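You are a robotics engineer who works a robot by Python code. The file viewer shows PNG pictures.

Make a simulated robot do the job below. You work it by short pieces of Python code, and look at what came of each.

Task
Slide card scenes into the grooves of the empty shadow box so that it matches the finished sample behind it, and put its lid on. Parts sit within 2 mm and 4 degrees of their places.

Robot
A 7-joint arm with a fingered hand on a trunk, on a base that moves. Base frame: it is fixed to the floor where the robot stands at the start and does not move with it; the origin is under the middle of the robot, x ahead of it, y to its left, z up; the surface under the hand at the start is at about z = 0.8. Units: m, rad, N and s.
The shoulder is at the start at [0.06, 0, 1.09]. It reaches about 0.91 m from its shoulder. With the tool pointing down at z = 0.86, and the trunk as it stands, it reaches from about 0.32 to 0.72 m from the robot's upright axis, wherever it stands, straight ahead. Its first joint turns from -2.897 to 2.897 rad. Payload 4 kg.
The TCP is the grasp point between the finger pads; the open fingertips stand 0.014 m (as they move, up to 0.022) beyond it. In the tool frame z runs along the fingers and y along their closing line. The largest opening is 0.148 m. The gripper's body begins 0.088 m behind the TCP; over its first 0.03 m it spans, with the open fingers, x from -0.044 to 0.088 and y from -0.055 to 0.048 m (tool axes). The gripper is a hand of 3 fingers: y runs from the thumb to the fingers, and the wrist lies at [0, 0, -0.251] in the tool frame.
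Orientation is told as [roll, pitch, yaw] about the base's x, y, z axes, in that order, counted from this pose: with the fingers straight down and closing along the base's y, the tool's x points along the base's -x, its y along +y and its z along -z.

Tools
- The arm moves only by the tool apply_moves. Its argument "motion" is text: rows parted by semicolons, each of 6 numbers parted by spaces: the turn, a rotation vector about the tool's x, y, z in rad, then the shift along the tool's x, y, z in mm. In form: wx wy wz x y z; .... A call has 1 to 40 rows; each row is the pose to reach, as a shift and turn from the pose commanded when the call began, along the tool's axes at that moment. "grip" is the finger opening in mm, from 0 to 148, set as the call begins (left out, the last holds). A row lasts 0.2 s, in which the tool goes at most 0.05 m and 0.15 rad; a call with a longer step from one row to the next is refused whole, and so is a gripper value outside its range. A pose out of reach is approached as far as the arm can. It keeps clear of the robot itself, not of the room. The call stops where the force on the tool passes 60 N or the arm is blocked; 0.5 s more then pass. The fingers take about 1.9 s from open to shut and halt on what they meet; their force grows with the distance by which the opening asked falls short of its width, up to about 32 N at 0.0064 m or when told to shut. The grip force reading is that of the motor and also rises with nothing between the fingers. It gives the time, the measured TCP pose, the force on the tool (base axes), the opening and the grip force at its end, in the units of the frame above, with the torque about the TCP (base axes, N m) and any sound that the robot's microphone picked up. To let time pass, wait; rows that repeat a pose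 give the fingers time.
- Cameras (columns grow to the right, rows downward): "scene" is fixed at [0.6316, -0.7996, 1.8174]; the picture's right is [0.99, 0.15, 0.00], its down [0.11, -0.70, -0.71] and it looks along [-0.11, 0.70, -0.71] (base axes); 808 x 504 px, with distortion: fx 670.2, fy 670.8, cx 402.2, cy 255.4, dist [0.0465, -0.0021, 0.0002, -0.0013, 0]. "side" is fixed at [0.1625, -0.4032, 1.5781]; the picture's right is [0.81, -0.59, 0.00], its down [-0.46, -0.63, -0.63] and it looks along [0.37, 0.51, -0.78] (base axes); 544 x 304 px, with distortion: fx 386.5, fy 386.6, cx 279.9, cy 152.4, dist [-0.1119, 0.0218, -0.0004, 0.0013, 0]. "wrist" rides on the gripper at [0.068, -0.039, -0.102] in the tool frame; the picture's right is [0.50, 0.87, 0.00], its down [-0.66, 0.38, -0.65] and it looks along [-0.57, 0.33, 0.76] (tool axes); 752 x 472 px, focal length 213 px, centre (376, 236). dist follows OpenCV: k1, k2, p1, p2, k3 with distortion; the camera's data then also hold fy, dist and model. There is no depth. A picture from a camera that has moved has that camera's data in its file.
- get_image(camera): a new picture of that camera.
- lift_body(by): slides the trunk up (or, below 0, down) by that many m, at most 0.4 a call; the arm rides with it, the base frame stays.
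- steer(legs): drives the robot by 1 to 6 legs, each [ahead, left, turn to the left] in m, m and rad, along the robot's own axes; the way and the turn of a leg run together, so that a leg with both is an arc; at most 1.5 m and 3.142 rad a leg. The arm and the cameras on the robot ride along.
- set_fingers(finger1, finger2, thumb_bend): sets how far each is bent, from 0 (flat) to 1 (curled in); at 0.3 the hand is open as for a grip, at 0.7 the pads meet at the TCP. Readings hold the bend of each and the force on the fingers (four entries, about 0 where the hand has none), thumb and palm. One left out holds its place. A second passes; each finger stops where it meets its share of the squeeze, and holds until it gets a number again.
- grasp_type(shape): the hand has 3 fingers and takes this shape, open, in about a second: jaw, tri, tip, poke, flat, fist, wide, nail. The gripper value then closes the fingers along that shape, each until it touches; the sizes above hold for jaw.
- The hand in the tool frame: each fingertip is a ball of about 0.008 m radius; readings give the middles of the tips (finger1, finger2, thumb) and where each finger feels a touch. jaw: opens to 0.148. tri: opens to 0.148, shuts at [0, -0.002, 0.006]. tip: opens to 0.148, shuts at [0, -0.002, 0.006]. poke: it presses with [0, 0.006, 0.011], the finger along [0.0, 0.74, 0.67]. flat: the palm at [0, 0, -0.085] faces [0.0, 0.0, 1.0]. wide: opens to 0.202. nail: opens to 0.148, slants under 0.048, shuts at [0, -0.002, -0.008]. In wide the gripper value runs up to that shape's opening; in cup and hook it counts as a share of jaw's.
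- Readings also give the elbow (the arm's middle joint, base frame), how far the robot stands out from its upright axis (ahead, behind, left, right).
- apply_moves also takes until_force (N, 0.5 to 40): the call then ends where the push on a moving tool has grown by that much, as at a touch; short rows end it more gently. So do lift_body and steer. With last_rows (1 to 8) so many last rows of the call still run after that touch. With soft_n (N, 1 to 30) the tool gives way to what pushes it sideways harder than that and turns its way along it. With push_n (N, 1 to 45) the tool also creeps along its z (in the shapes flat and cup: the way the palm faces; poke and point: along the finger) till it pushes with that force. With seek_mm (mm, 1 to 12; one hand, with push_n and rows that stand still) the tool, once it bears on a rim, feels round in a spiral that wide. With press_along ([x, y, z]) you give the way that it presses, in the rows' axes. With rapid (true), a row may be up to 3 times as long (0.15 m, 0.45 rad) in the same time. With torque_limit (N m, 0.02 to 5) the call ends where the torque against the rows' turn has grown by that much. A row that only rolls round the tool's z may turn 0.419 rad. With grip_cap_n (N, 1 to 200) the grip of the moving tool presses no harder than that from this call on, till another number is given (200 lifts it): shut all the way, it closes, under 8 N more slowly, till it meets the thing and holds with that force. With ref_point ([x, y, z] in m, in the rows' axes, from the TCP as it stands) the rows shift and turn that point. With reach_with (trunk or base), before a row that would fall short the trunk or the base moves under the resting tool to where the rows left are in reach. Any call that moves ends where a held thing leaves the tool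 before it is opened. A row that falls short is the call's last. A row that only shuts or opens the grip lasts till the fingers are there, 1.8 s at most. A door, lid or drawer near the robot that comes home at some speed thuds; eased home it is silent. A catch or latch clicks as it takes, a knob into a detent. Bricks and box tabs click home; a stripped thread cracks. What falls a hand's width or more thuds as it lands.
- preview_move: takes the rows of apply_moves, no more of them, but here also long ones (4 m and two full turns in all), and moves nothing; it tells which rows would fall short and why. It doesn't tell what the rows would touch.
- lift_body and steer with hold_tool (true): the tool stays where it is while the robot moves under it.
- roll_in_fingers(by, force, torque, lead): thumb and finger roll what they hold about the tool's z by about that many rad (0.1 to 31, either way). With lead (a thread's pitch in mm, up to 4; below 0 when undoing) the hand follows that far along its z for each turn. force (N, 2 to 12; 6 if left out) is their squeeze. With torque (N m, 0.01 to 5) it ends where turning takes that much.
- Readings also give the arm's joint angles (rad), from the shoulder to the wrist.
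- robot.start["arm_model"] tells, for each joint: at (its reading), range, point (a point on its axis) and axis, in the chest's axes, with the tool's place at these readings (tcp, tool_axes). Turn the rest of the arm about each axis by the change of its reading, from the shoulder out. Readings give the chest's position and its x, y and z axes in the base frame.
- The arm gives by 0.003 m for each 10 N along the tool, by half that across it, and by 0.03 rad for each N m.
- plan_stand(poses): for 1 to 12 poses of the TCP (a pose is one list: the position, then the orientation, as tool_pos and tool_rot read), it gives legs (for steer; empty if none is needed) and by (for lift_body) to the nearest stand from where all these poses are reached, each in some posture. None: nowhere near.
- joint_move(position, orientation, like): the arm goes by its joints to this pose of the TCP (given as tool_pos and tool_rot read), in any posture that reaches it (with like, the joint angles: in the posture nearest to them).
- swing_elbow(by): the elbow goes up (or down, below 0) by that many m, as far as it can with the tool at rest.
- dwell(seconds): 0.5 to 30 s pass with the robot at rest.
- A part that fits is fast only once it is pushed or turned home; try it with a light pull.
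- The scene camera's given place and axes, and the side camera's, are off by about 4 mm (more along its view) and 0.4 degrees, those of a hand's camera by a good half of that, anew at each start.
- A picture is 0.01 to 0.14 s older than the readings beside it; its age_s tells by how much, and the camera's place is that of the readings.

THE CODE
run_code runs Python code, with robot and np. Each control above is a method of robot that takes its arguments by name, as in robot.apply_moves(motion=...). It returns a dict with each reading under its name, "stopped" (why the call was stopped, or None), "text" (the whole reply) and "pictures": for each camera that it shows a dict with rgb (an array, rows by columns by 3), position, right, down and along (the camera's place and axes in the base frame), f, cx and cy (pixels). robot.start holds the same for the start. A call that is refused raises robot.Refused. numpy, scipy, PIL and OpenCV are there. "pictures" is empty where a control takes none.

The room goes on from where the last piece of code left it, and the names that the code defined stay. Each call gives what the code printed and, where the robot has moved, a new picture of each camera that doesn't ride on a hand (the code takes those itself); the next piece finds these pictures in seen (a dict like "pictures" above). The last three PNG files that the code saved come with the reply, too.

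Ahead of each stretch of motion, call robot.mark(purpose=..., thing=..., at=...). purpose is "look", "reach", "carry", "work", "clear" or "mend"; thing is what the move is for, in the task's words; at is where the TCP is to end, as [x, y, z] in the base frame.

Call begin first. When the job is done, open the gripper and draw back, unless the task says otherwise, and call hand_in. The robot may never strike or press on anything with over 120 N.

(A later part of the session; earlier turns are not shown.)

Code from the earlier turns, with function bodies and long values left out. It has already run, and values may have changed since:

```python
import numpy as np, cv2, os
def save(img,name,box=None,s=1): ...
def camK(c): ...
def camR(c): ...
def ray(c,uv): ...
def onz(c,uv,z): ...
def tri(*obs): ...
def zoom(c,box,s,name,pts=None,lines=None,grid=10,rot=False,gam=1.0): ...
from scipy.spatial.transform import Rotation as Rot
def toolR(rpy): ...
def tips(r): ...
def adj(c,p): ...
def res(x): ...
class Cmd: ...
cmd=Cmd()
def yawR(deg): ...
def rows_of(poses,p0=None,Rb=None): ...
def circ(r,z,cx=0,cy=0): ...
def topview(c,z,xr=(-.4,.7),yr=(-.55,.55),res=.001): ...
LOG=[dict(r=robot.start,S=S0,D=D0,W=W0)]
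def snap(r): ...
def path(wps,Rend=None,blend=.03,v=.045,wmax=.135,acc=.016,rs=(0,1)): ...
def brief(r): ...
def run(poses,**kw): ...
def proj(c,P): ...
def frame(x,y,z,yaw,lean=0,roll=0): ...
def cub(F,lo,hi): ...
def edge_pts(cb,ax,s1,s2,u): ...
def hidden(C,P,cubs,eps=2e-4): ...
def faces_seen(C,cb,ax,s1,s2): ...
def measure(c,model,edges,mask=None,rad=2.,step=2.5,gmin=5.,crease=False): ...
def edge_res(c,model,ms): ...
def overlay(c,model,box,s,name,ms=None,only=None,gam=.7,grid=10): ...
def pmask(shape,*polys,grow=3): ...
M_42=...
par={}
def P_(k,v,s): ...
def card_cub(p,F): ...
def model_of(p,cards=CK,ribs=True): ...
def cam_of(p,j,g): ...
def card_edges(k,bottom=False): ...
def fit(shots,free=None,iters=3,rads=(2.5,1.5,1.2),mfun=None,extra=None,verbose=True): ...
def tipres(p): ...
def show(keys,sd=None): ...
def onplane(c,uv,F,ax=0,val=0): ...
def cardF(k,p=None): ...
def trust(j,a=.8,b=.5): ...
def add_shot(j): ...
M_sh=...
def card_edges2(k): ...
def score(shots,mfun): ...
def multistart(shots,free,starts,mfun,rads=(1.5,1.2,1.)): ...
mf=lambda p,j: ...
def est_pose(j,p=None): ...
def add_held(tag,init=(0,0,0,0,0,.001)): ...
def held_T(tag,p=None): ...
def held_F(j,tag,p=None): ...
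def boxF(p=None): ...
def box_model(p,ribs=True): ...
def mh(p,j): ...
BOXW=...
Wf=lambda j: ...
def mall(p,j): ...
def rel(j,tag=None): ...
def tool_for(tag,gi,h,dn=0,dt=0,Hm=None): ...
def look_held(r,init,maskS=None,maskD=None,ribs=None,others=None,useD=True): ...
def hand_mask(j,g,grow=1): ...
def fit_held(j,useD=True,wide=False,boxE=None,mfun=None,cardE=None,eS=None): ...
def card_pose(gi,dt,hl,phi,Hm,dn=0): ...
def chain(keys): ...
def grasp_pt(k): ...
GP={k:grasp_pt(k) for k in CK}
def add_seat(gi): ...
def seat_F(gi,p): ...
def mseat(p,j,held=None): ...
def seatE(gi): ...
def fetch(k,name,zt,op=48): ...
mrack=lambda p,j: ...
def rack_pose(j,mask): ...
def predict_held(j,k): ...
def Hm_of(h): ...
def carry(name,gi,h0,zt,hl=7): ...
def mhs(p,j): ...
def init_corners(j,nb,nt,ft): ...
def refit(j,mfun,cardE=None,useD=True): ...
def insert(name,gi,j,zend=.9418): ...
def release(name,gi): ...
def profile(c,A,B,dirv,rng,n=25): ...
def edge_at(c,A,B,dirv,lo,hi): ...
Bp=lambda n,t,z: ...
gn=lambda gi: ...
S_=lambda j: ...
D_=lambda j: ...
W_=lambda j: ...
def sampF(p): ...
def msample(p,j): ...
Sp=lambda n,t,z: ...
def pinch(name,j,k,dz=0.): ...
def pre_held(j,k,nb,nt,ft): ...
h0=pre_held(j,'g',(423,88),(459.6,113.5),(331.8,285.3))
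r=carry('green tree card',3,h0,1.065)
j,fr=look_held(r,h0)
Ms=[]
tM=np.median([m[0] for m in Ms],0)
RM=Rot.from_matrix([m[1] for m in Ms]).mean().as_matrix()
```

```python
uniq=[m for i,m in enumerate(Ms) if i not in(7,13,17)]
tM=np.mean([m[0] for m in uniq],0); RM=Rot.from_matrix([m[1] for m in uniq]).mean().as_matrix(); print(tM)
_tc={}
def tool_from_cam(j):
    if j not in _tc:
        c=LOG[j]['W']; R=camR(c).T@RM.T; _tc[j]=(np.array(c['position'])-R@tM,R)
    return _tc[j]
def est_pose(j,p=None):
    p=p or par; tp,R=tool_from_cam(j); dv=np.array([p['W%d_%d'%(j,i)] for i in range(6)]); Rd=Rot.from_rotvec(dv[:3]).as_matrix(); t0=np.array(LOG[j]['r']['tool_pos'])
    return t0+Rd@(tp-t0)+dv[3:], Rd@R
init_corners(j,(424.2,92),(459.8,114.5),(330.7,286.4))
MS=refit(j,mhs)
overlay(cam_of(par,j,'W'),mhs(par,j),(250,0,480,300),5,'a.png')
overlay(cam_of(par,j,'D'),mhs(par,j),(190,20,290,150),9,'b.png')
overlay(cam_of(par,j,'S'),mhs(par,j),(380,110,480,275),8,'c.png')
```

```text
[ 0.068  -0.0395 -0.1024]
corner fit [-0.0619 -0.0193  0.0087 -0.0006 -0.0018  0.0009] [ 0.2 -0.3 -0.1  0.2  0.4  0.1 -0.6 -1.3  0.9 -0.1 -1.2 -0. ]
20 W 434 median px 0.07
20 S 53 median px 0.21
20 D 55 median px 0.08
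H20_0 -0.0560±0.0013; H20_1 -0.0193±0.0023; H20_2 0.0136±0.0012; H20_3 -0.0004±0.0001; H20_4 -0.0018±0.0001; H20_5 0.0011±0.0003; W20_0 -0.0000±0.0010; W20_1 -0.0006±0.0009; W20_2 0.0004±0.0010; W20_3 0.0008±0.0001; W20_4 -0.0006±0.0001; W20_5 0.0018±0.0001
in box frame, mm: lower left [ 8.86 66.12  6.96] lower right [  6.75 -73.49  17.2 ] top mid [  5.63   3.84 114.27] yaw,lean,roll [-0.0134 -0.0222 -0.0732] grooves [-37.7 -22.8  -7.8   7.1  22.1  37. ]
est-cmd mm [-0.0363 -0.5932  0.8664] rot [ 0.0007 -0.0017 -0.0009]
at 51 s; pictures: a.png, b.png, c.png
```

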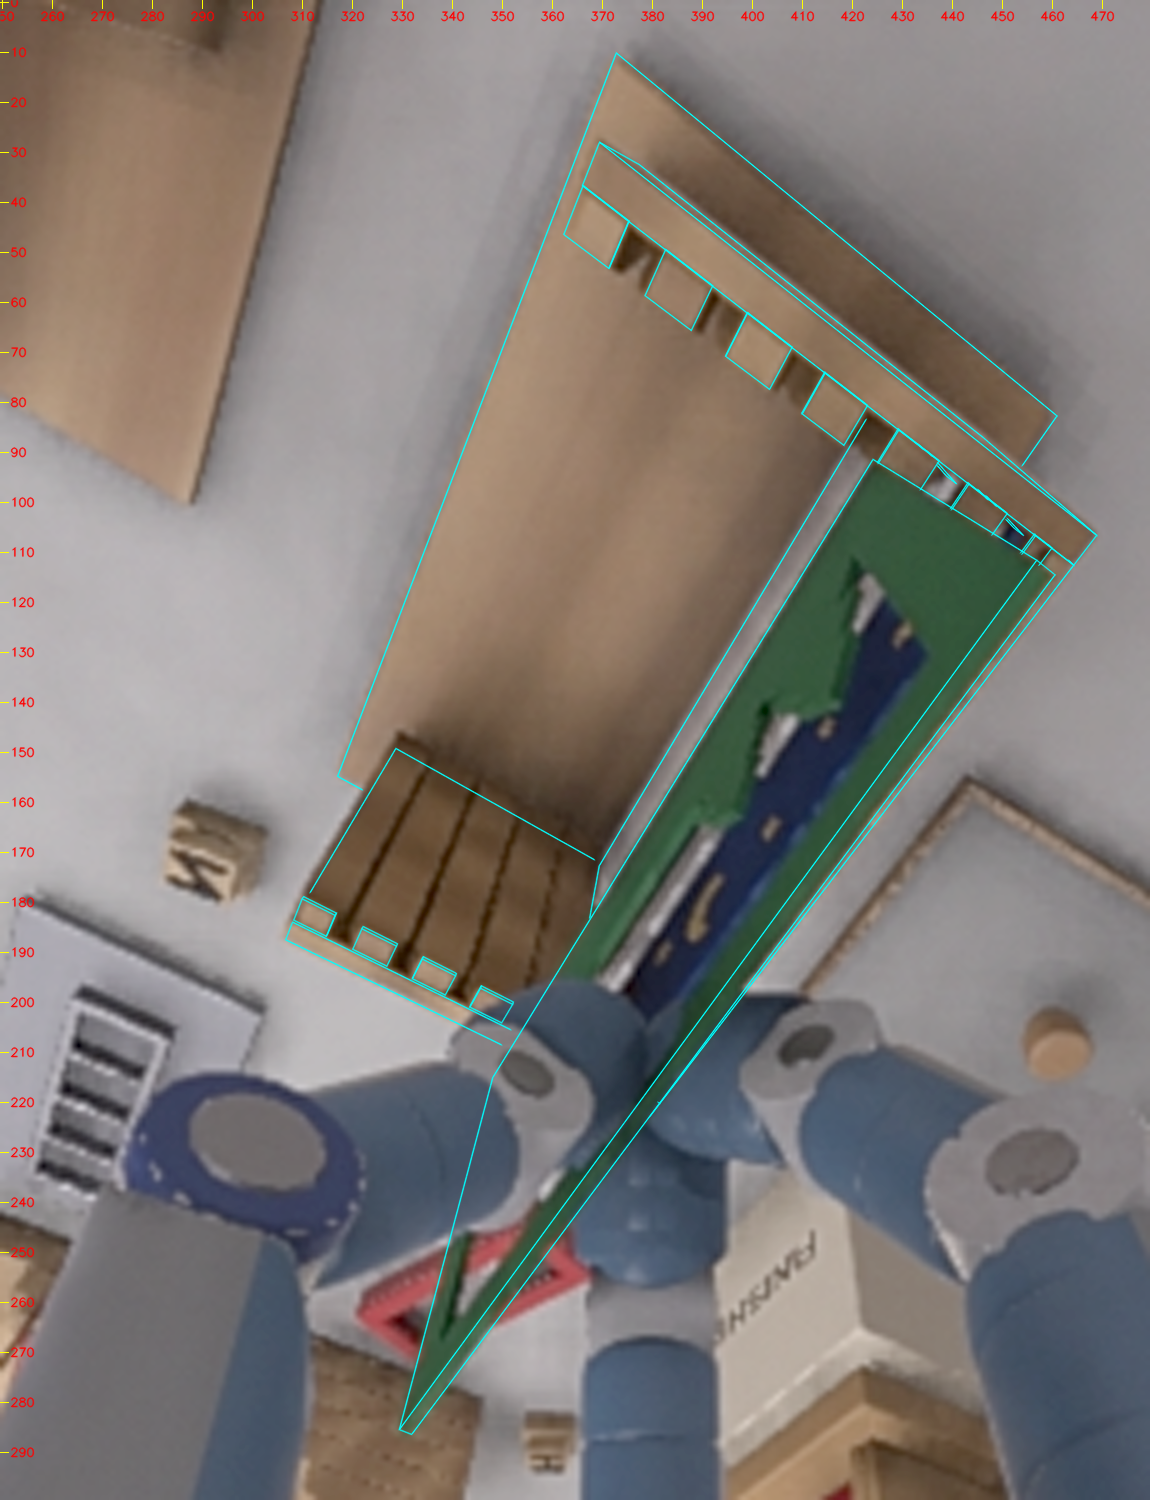

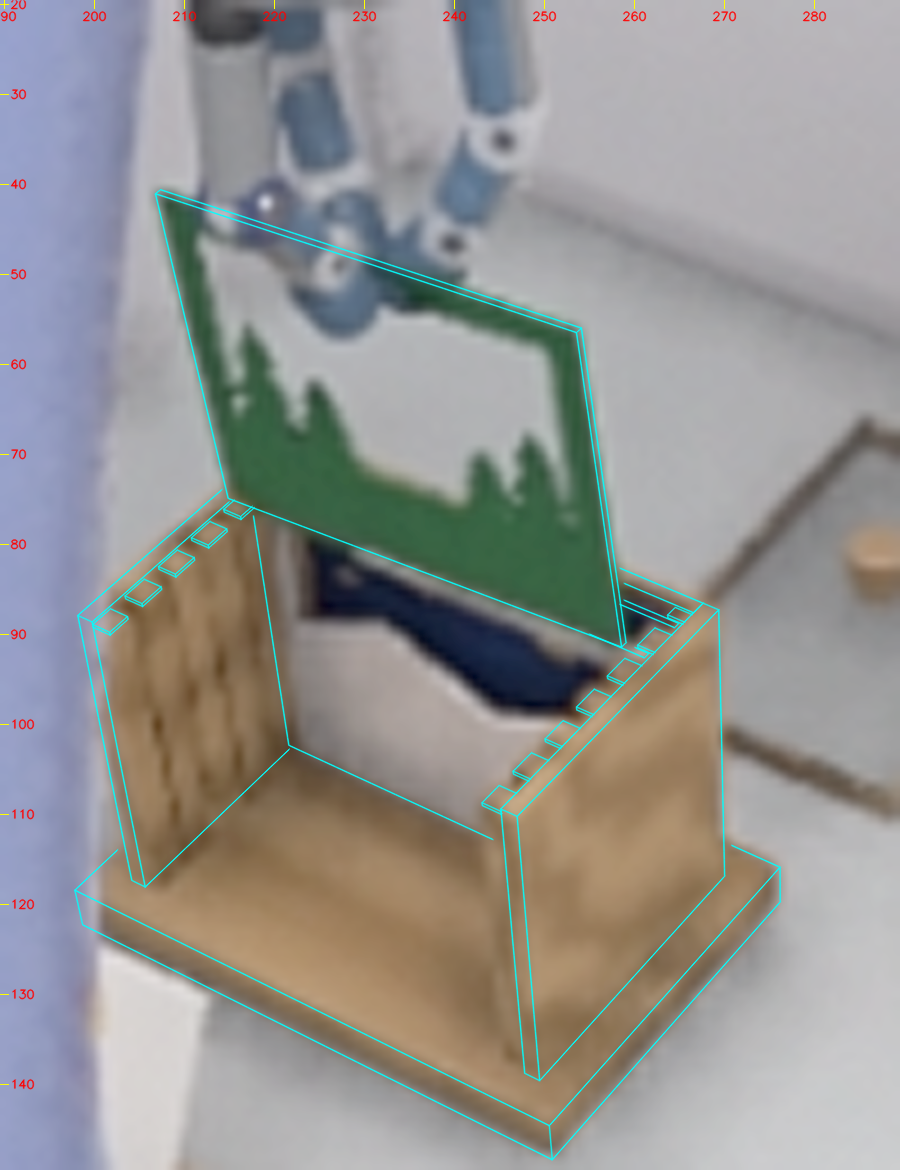

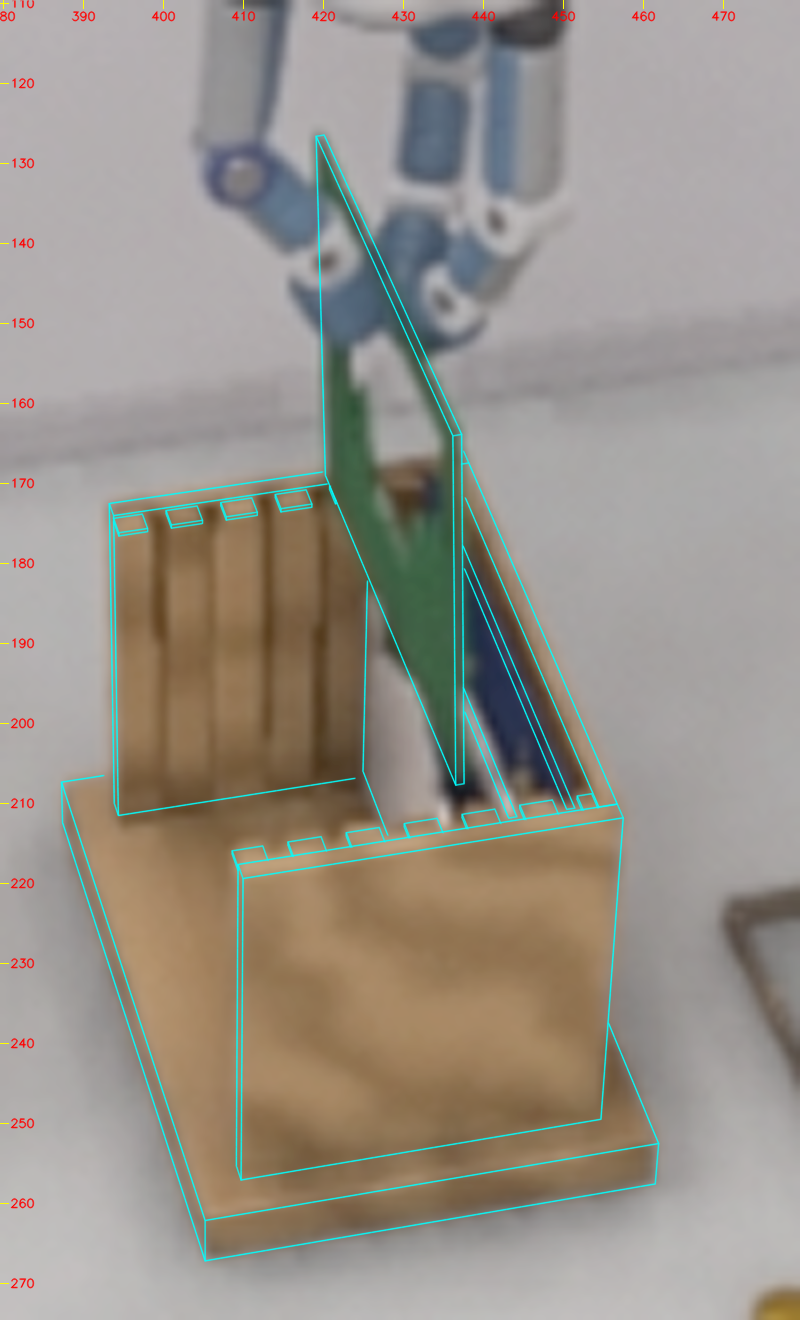

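```python
def insert(name,gi,j,zend=.9425):
    trust(j,.7,.5); Hm=held_T(str(j))
    K=[((-1.8,2.5,.06),3),((-1.8,-3,.06),3),((1.4,-5.3,.06),2),((1.4,-10.5,.05),3),((.3,-22,0),3)]
    keys=[(card_pose(gi,*k,Hm),n) for k,n in K]; pe=keys[-1][0][0].copy(); pe[2]=zend
    keys+=[((pe+[0,0,.003],keys[-1][0][1]),12),((pe,keys[-1][0][1]),1)]
    ps=chain(keys)
    robot.mark(purpose='carry',thing=name,at=[float(v) for v in pe])
    r=run(ps,until_force=3.5); brief(r); return r
r=insert('green tree card',3,j)
e=snap(r); j=len(LOG)-1; add_shot(j)
zoom(e['W'],(220,0,520,300),4.5,'a.png',gam=.6,grid=20)
zoom(e['S'],(380,130,480,275),9,'c.png',gam=.7)
```

```text
{'stopped': "stopped in row 22: the force on the tool changed by as much as was asked; the commanded pose now lies on the row's line, as far along as the tool got", 't': 56.2, 'tool_pos': [0.5137, 0.2693, 0.973], 'tool_rot': [-0.052, 0.019, -1.174], 'ft_force': [0.5, -0.1, -0.4], 'moment': [0.01, 0.04, -0.01], 'grip_width': 0.0, 'finger_force': 11.8, 'finger forces': [0.0, 0.0, 0.0, 0.0, 11.7, 0.0], 'fingertips': [[0.0048, 0.0041, 0.0051], [-0.0056, 0.0043, 0.0048], [-0.0002, -0.0086, 0.0058]], 'joint angles': [-0.173, 0.559, 0.213, 1.555, -0.08, 1.077, 0.503]}
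cmd [0.5137 0.2693 0.973 ] [-0.052  0.019 -1.174] err mm [0. 0. 0.]
at 56 s; pictures: scene, side, a.png, c.png
```

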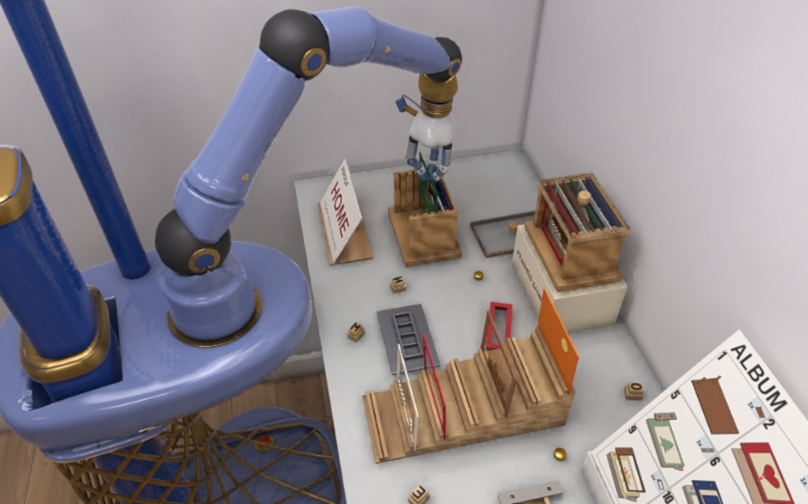

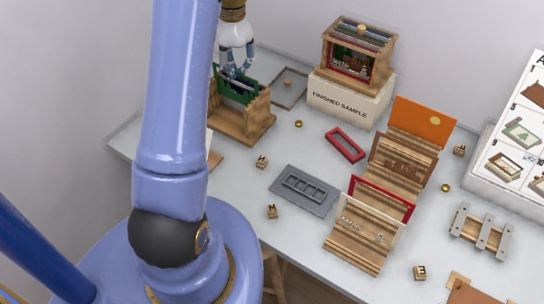

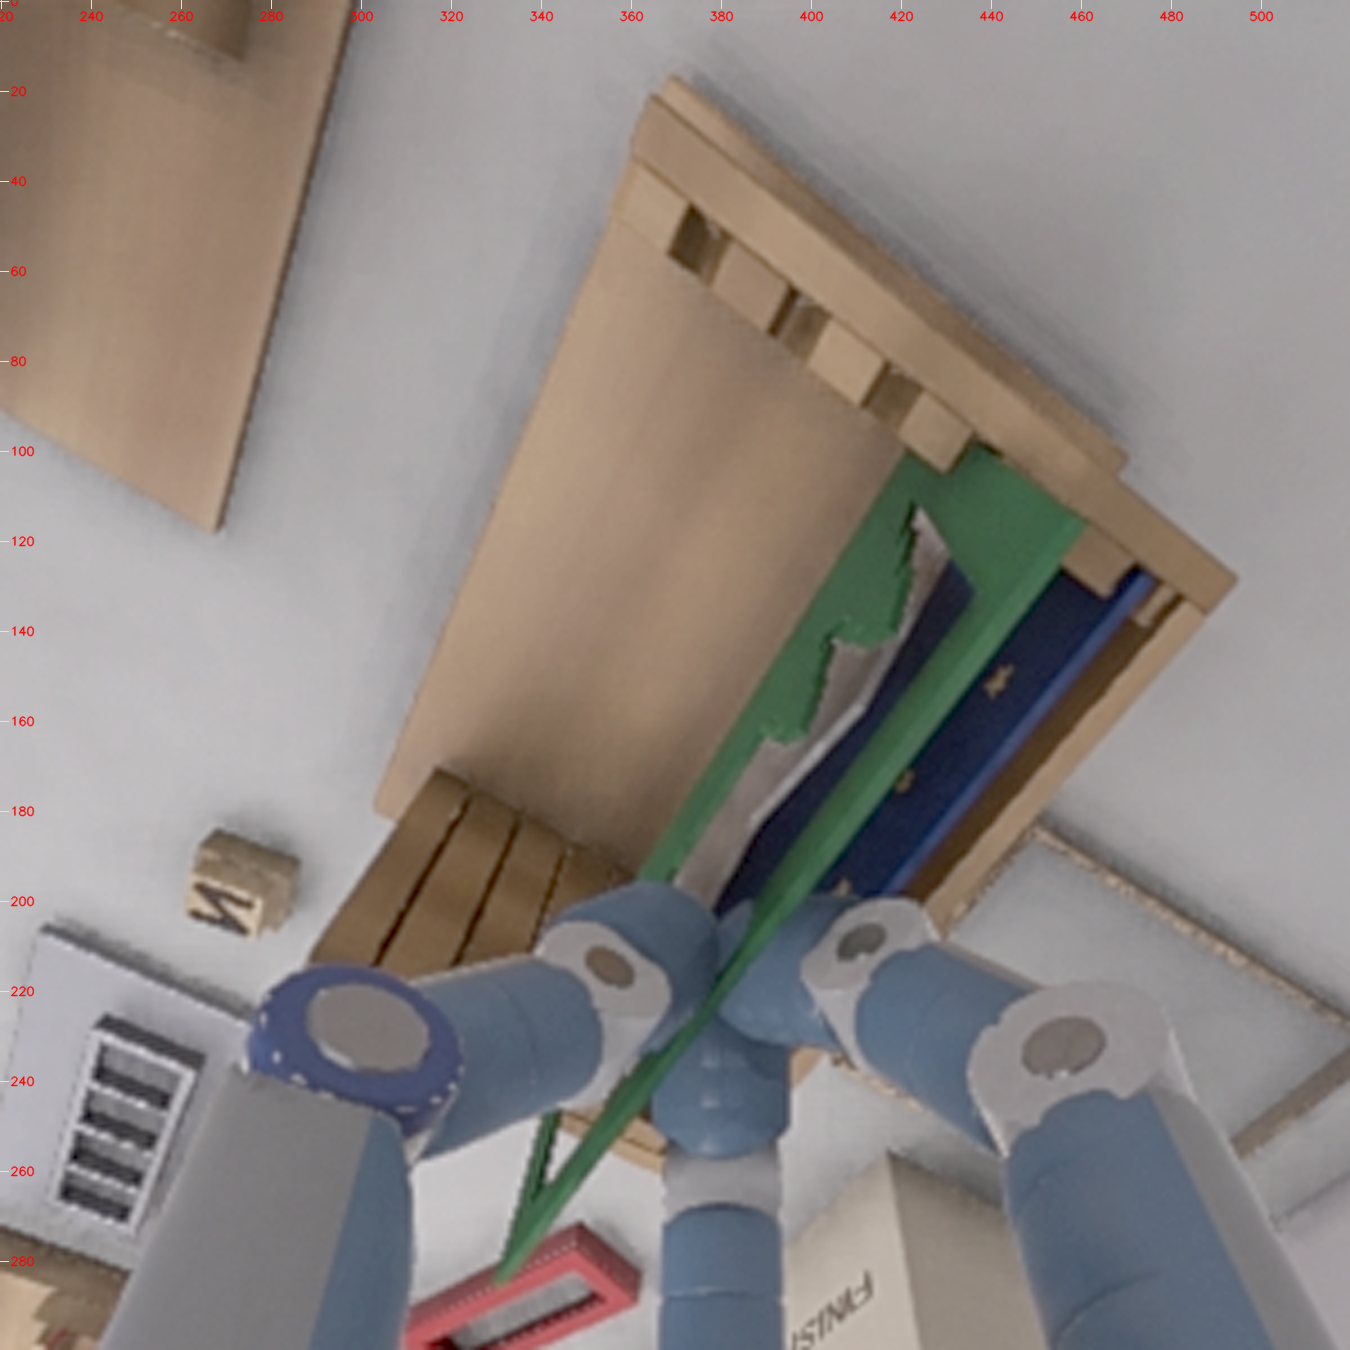

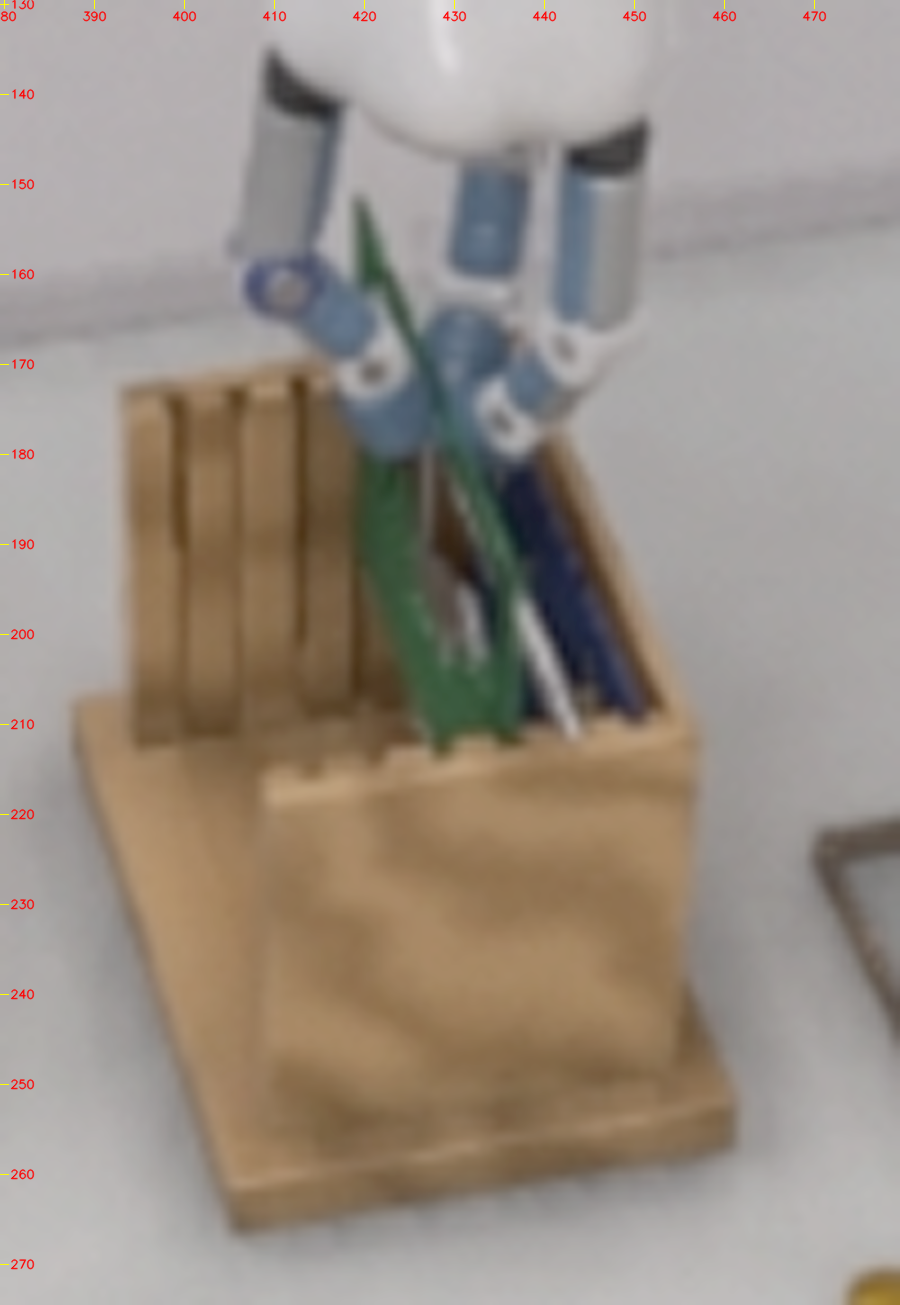

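```python
add_held(str(j),[par['H20_%d'%i] for i in range(6)])
MS,sd,s=multistart([(j,'W',BOXW,M_sh)],Wf(j),[{Wf(j)[4]:a,Wf(j)[3]:b,Wf(j)[5]:c_} for a in(-.001,0,.001) for b in(-.001,0,.001) for c_ in(0,.001)],mhs,rads=(2.5,1.5,1.)); show(Wf(j)); rel(j)
MS=refit(j,mhs); print('planned xy',ps_end if 'ps_end' in dir() else card_pose(3,.3,-22,0,held_T('20'))[0],'is',est_pose(j)[0])
overlay(cam_of(par,j,'W'),mhs(par,j),(250,0,500,300),5,'a.png')
zoom(LOG[j]['W'],(400,70,490,140),14,'b.png',gam=.55)
```

```text
W21_0 0.0020; W21_1 -0.0006; W21_2 0.0021; W21_3 -0.0013; W21_4 -0.0008; W21_5 -0.0001
in box frame, mm: lower left [  6.33  69.28 -52.97] lower right [  7.03 -70.72 -53.08] top mid [ 6.15 -0.8  49.47] yaw,lean,roll [ 0.005  -0.0052  0.0008] grooves [-37.7 -22.8  -7.8   7.1  22.1  37. ]
21 W 451 median px 0.07
21 S 42 median px 0.18
21 D 40 median px 0.13
H21_0 -0.0602±0.0014; H21_1 -0.0076±0.0034; H21_2 0.0192±0.0014; H21_3 -0.0006±0.0001; H21_4 -0.0015±0.0001; H21_5 0.0013±0.0003; W21_0 0.0016±0.0009; W21_1 0.0006±0.0010; W21_2 0.0027±0.0008; W21_3 -0.0012±0.0001; W21_4 -0.0007±0.0001; W21_5 -0.0001±0.0001
in box frame, mm: lower left [  7.39  70.37 -52.23] lower right [  7.34 -69.62 -53.97] top mid [ 6.55 -0.9  49.38] yaw,lean,roll [-0.0004 -0.008   0.0124] grooves [-37.7 -22.8  -7.8   7.1  22.1  37. ]
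est-cmd mm [ 0.2163 -1.4231  1.4867] rot [0.0013 0.0005 0.0018]
planned xy [0.5143 0.2692 1.0054] is [0.5139 0.2679 0.9745]
at 56 s; pictures: a.png, b.png
```

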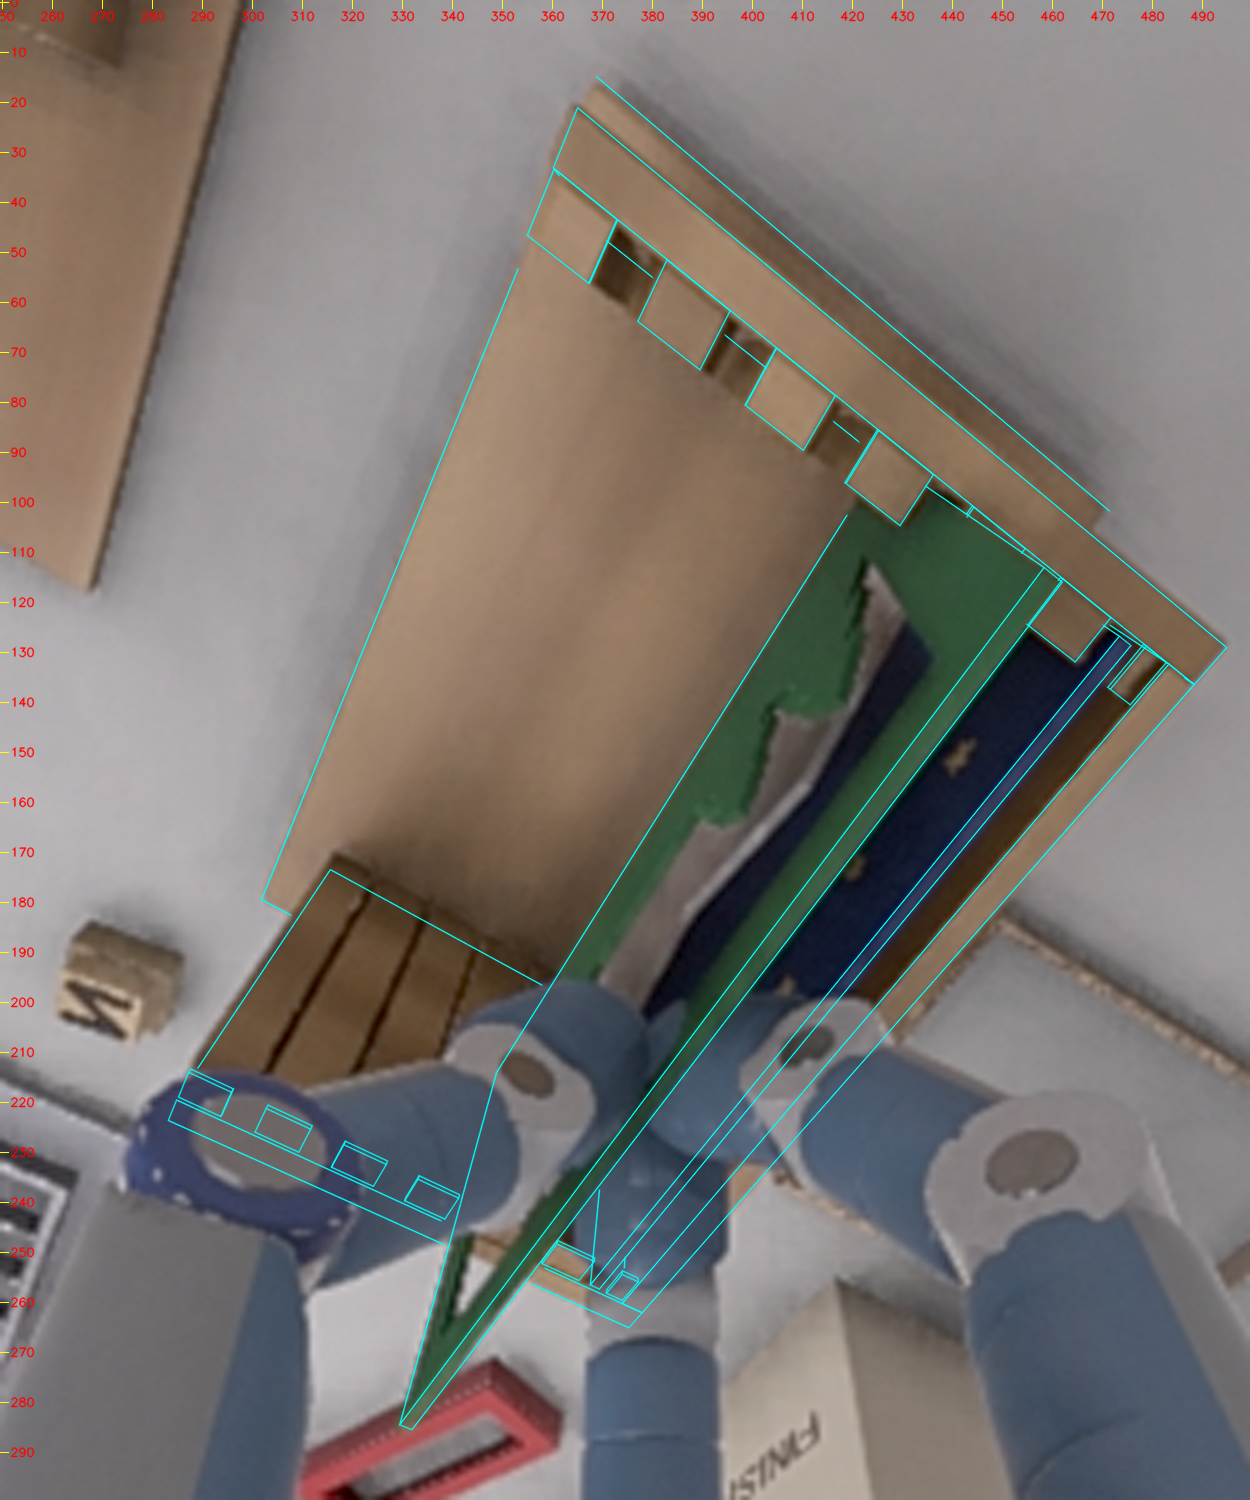

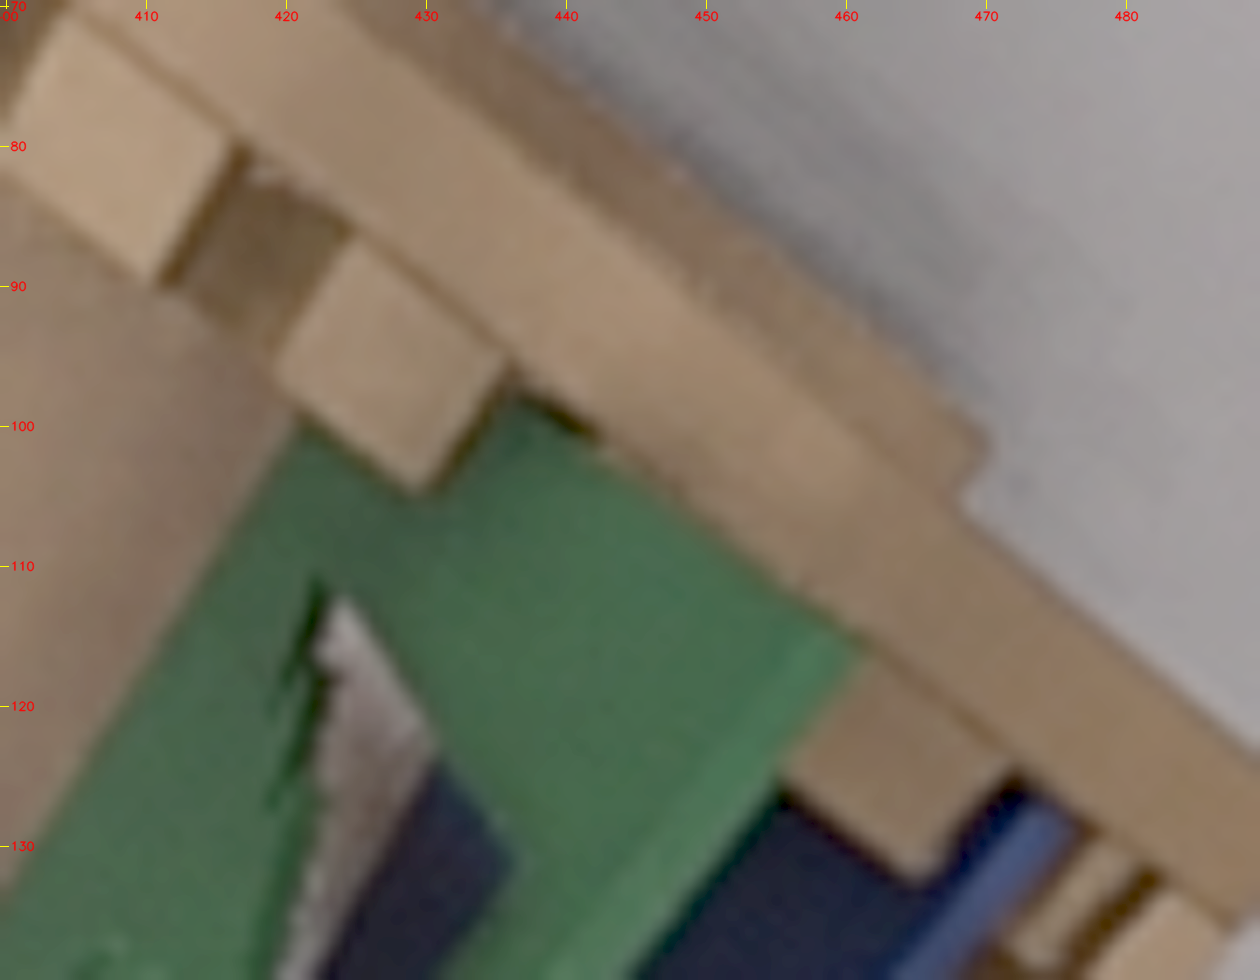

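```python
pl,Rl=card_pose(3,.3,-22,0,held_T('20')); p,R=est_pose(j); cmd.p=p.copy(); cmd.p[2]-=.0007; cmd.R=Rl
pe=np.r_[p[:2]+.7*(pl[:2]-p[:2]),.9425]
robot.mark(purpose='carry',thing='green tree card',at=[float(v) for v in pe])
r=run(chain([((np.r_[pe[:2],cmd.p[2]-.008],Rl),2),((pe+[0,0,.003],Rl),4),((pe,Rl),1)]),until_force=6); brief(r)
if not r['stopped']: r,j=release('green tree card',3)
```

```text
{'stopped': None, 't': 58.0, 'tool_pos': [0.5145, 0.2691, 0.9421], 'tool_rot': [-0.052, 0.019, -1.174], 'ft_force': [-0.4, 1.9, 1.2], 'moment': [-0.02, 0.03, 0.01], 'grip_width': 0.0, 'finger_force': 12.1, 'finger forces': [0.0, 0.1, 0.0, 0.0, 11.8, 0.0], 'fingertips': [[0.0048, 0.0041, 0.0051], [-0.0056, 0.0043, 0.0048], [-0.0002, -0.0086, 0.0058]], 'joint angles': [-0.178, 0.602, 0.204, 1.587, -0.089, 1.002, 0.506]}
cmd [0.5142 0.2688 0.9425] [-0.0559  0.0196 -1.1778] err mm [ 0.307   0.2936 -0.4   ]
{'stopped': None, 't': 59.1, 'tool_pos': [0.5145, 0.2686, 0.9421], 'tool_rot': [-0.052, 0.019, -1.174], 'ft_force': [0.6, 0.4, 0.6], 'moment': [-0.04, -0.01, -0.02], 'grip_width': 0.0143, 'finger_force': 0.1, 'finger forces': [0.0, 0.0, 0.1, 0.0, 0.0, 0.1], 'fingertips': [[0.0128, 0.008, 0.0058], [-0.0119, 0.0078, 0.0055], [0.0, -0.0148, 0.0064]], 'joint angles': [-0.178, 0.602, 0.204, 1.588, -0.089, 1.002, 0.506]}
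cmd [0.5142 0.2688 0.9425] [-0.0559  0.0196 -1.1778] err mm [ 0.307  -0.2064 -0.4   ]
W22_0 0.0016; W22_1 -0.0017; W22_2 0.0008; W22_3 -0.0003; W22_4 -0.0003; W22_5 0.0005
T3_0 -0.0002±0.0002; T3_1 -0.0000±0.0010; T3_2 -0.0003±0.0006; T3_3 0.0003±0.0017; T3_4 0.0001±0.0014; T3_5 -0.0019±0.0046
at 59 s; pictures: scene, side, a.png, b.png
```

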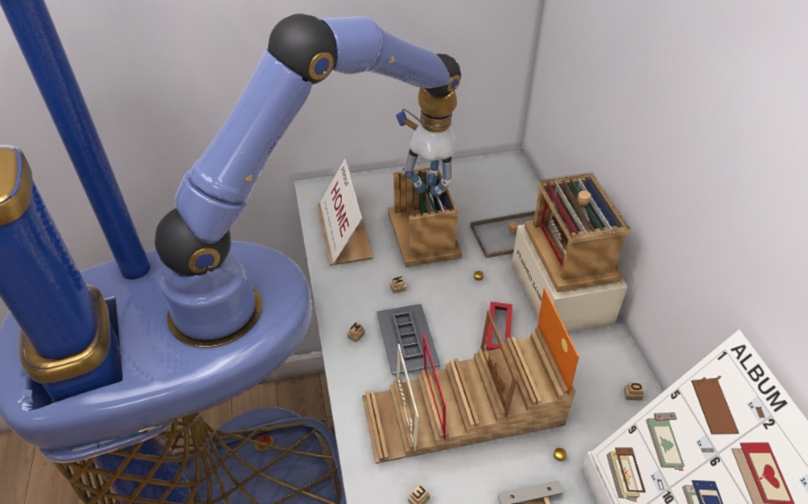

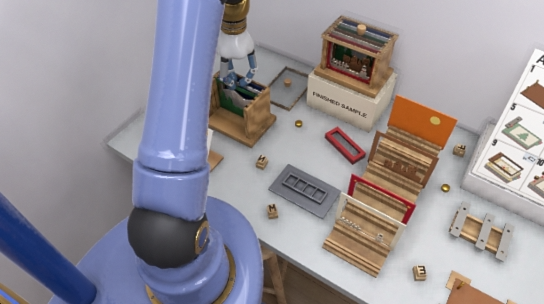

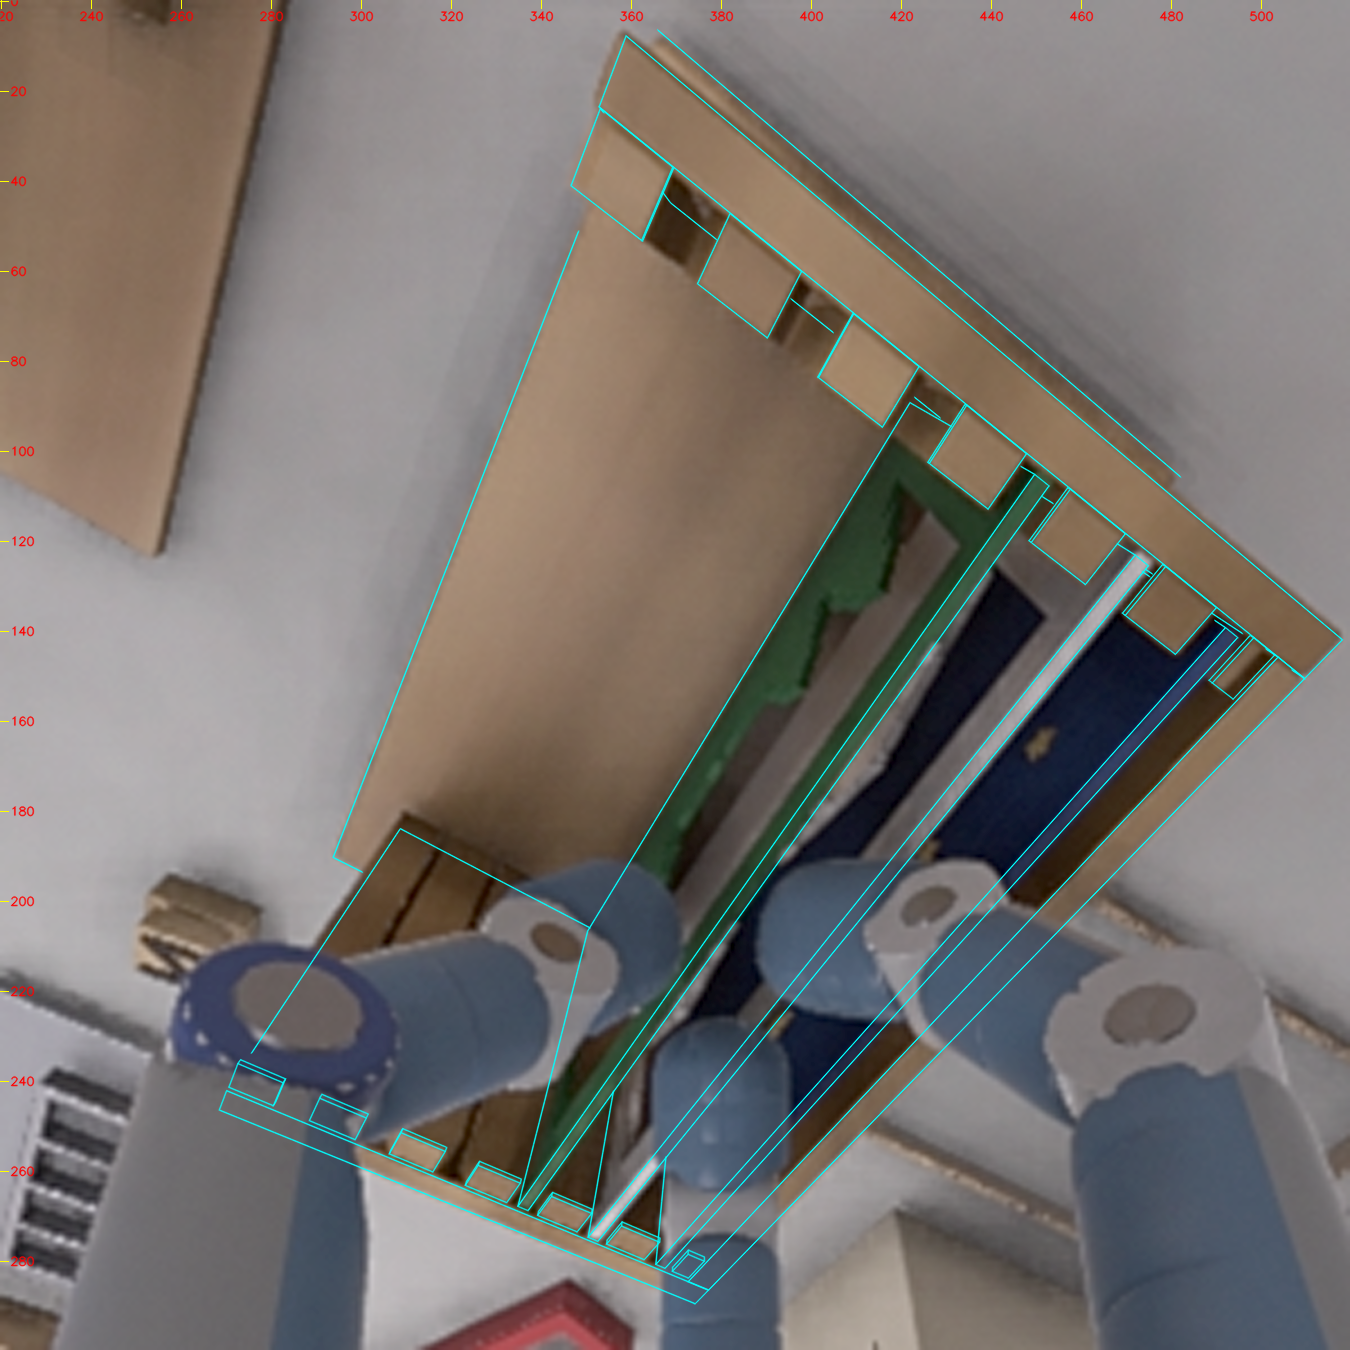

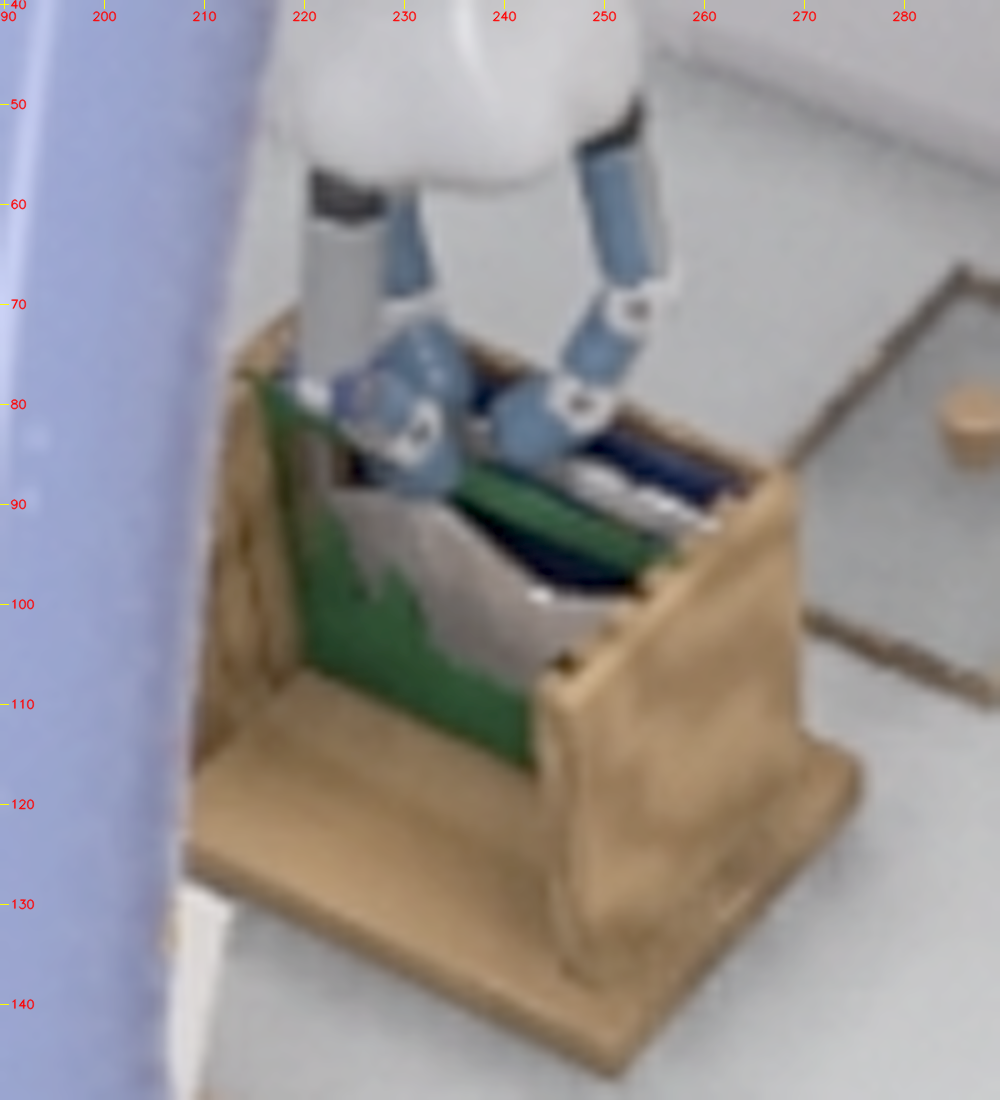

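```python
trust(j,.5,.3)
r=fetch('h','brown house card',1.018,op=48)
e=snap(r); j=len(LOG)-1; add_shot(j); rest='crho'; rack_pose(j,M_42); off=est_pose(j)[0]-GP['h']; print('off grasp point mm',off*1000)
overlay(cam_of(par,j,'W'),mrack(par,j),(0,0,752,400),2,'a.png',grid=40)
```

```text
{'stopped': None, 't': 62.8, 'tool_pos': [0.6756, -0.1407, 0.9735], 'tool_rot': [-0.04, -0.001, -1.206], 'ft_force': [1.1, 0.5, -0.3], 'moment': [-0.02, 0.0, -0.01], 'grip_width': 0.0483, 'finger_force': 0.1, 'finger forces': [0.1, 0.0, 0.0, 0.1, 0.0, 0.0], 'fingertips': [[0.027, 0.0157, 0.0058], [-0.0275, 0.0164, 0.0046], [0.0003, -0.0319, 0.0062]], 'joint angles': [0.559, 0.539, -0.024, 1.574, -0.007, 1.063, -0.436]}
cmd [ 0.6757 -0.1431  0.9731] [-0.036   0.     -1.2059] err mm [-0.066   2.373   0.3631]
W23_0 0.0025; W23_1 -0.0028; W23_2 0.0002; W23_3 0.0008; W23_4 -0.0004; W23_5 0.0005
est-cmd mm [0.2702 2.3333 0.9723] n 1.0849913132370868 rot [0.0002 0.0002 0.0012]
off grasp point mm [0.2702 2.3333 0.9723]
at 63 s; pictures: scene, side, a.png
```

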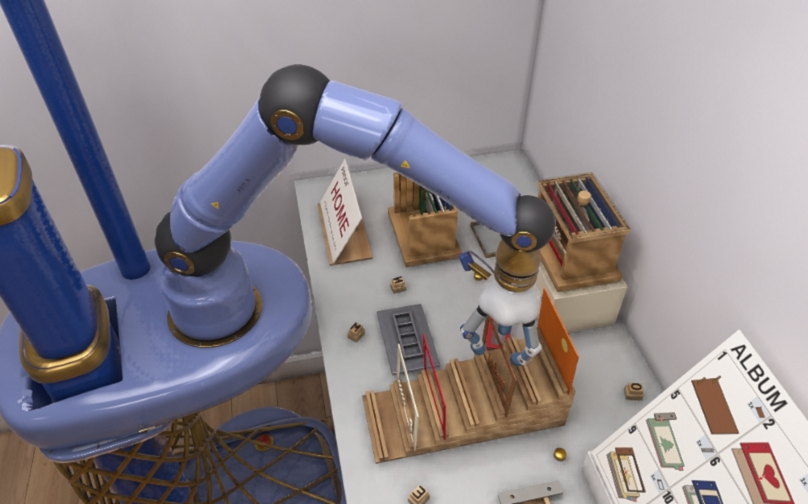

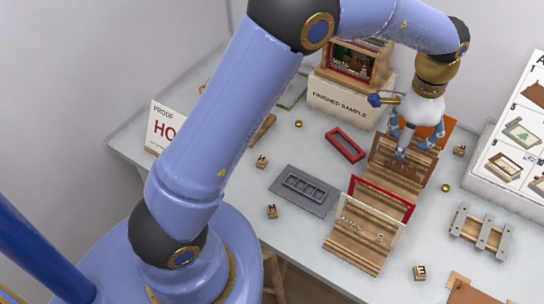

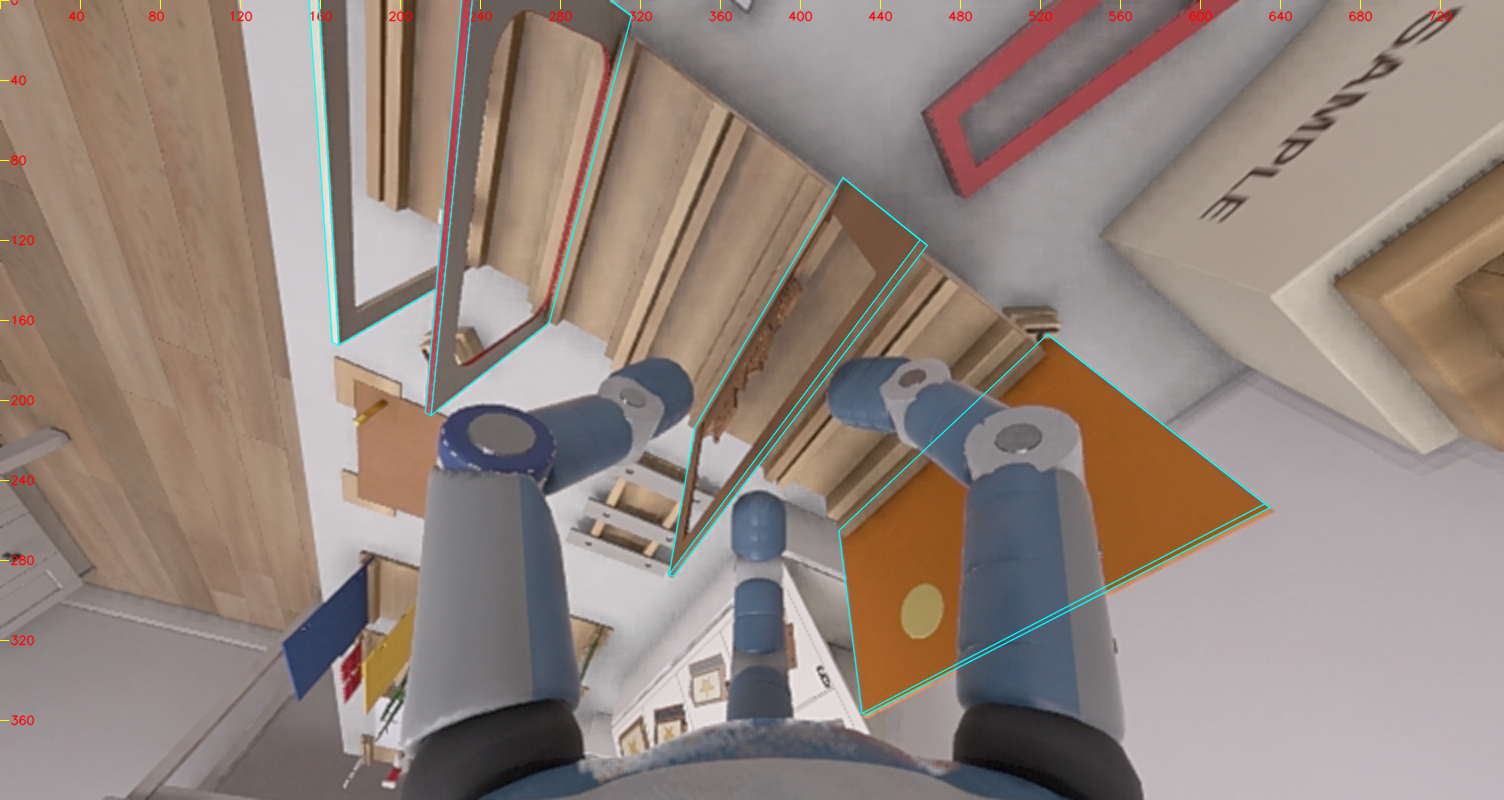

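```python
r,j=pinch('brown house card',j,'h')
rest='cro'; rack_pose(j,M_sh); print(np.array(predict_held(j,'h')))
zoom(LOG[j]['W'],(310,70,490,300),6,'a.png',gam=.6)
```

```text
{'stopped': None, 't': 65.5, 'tool_pos': [0.6756, -0.1406, 0.9732], 'tool_rot': [-0.04, -0.001, -1.206], 'ft_force': [0.5, -0.2, 0.2], 'moment': [-0.01, 0.04, -0.01], 'grip_width': 0.0066, 'finger_force': 12.2, 'finger forces': [8.0, 8.3, 0.0, 0.0, 10.0, 0.1], 'fingertips': [[0.0056, 0.0051, 0.004], [-0.0064, 0.0051, 0.0039], [0.0006, -0.008, 0.0052]], 'joint angles': [0.557, 0.541, -0.024, 1.574, -0.007, 1.063, -0.436]}
cmd [ 0.6758 -0.1419  0.9736] [-0.036   0.0001 -1.2056] err mm [-0.2011  1.3063 -0.4231]
[[0.0038, 0.002, 0.0038], [-0.0046, 0.0024, 0.0042], [0.0005, -0.0033, 0.0055]]
W24_0 0.0010; W24_1 -0.0005; W24_2 0.0019; W24_3 0.0006; W24_4 -0.0006; W24_5 -0.0003
est-cmd mm [ 0.0074  1.0556 -0.5412] n 0.38356581309489746 rot [-0.0015  0.0027  0.0026]
[-0.036   0.0004  0.004  -0.002  -0.0012  0.0003]
at 65 s; pictures: scene, side, a.png
```

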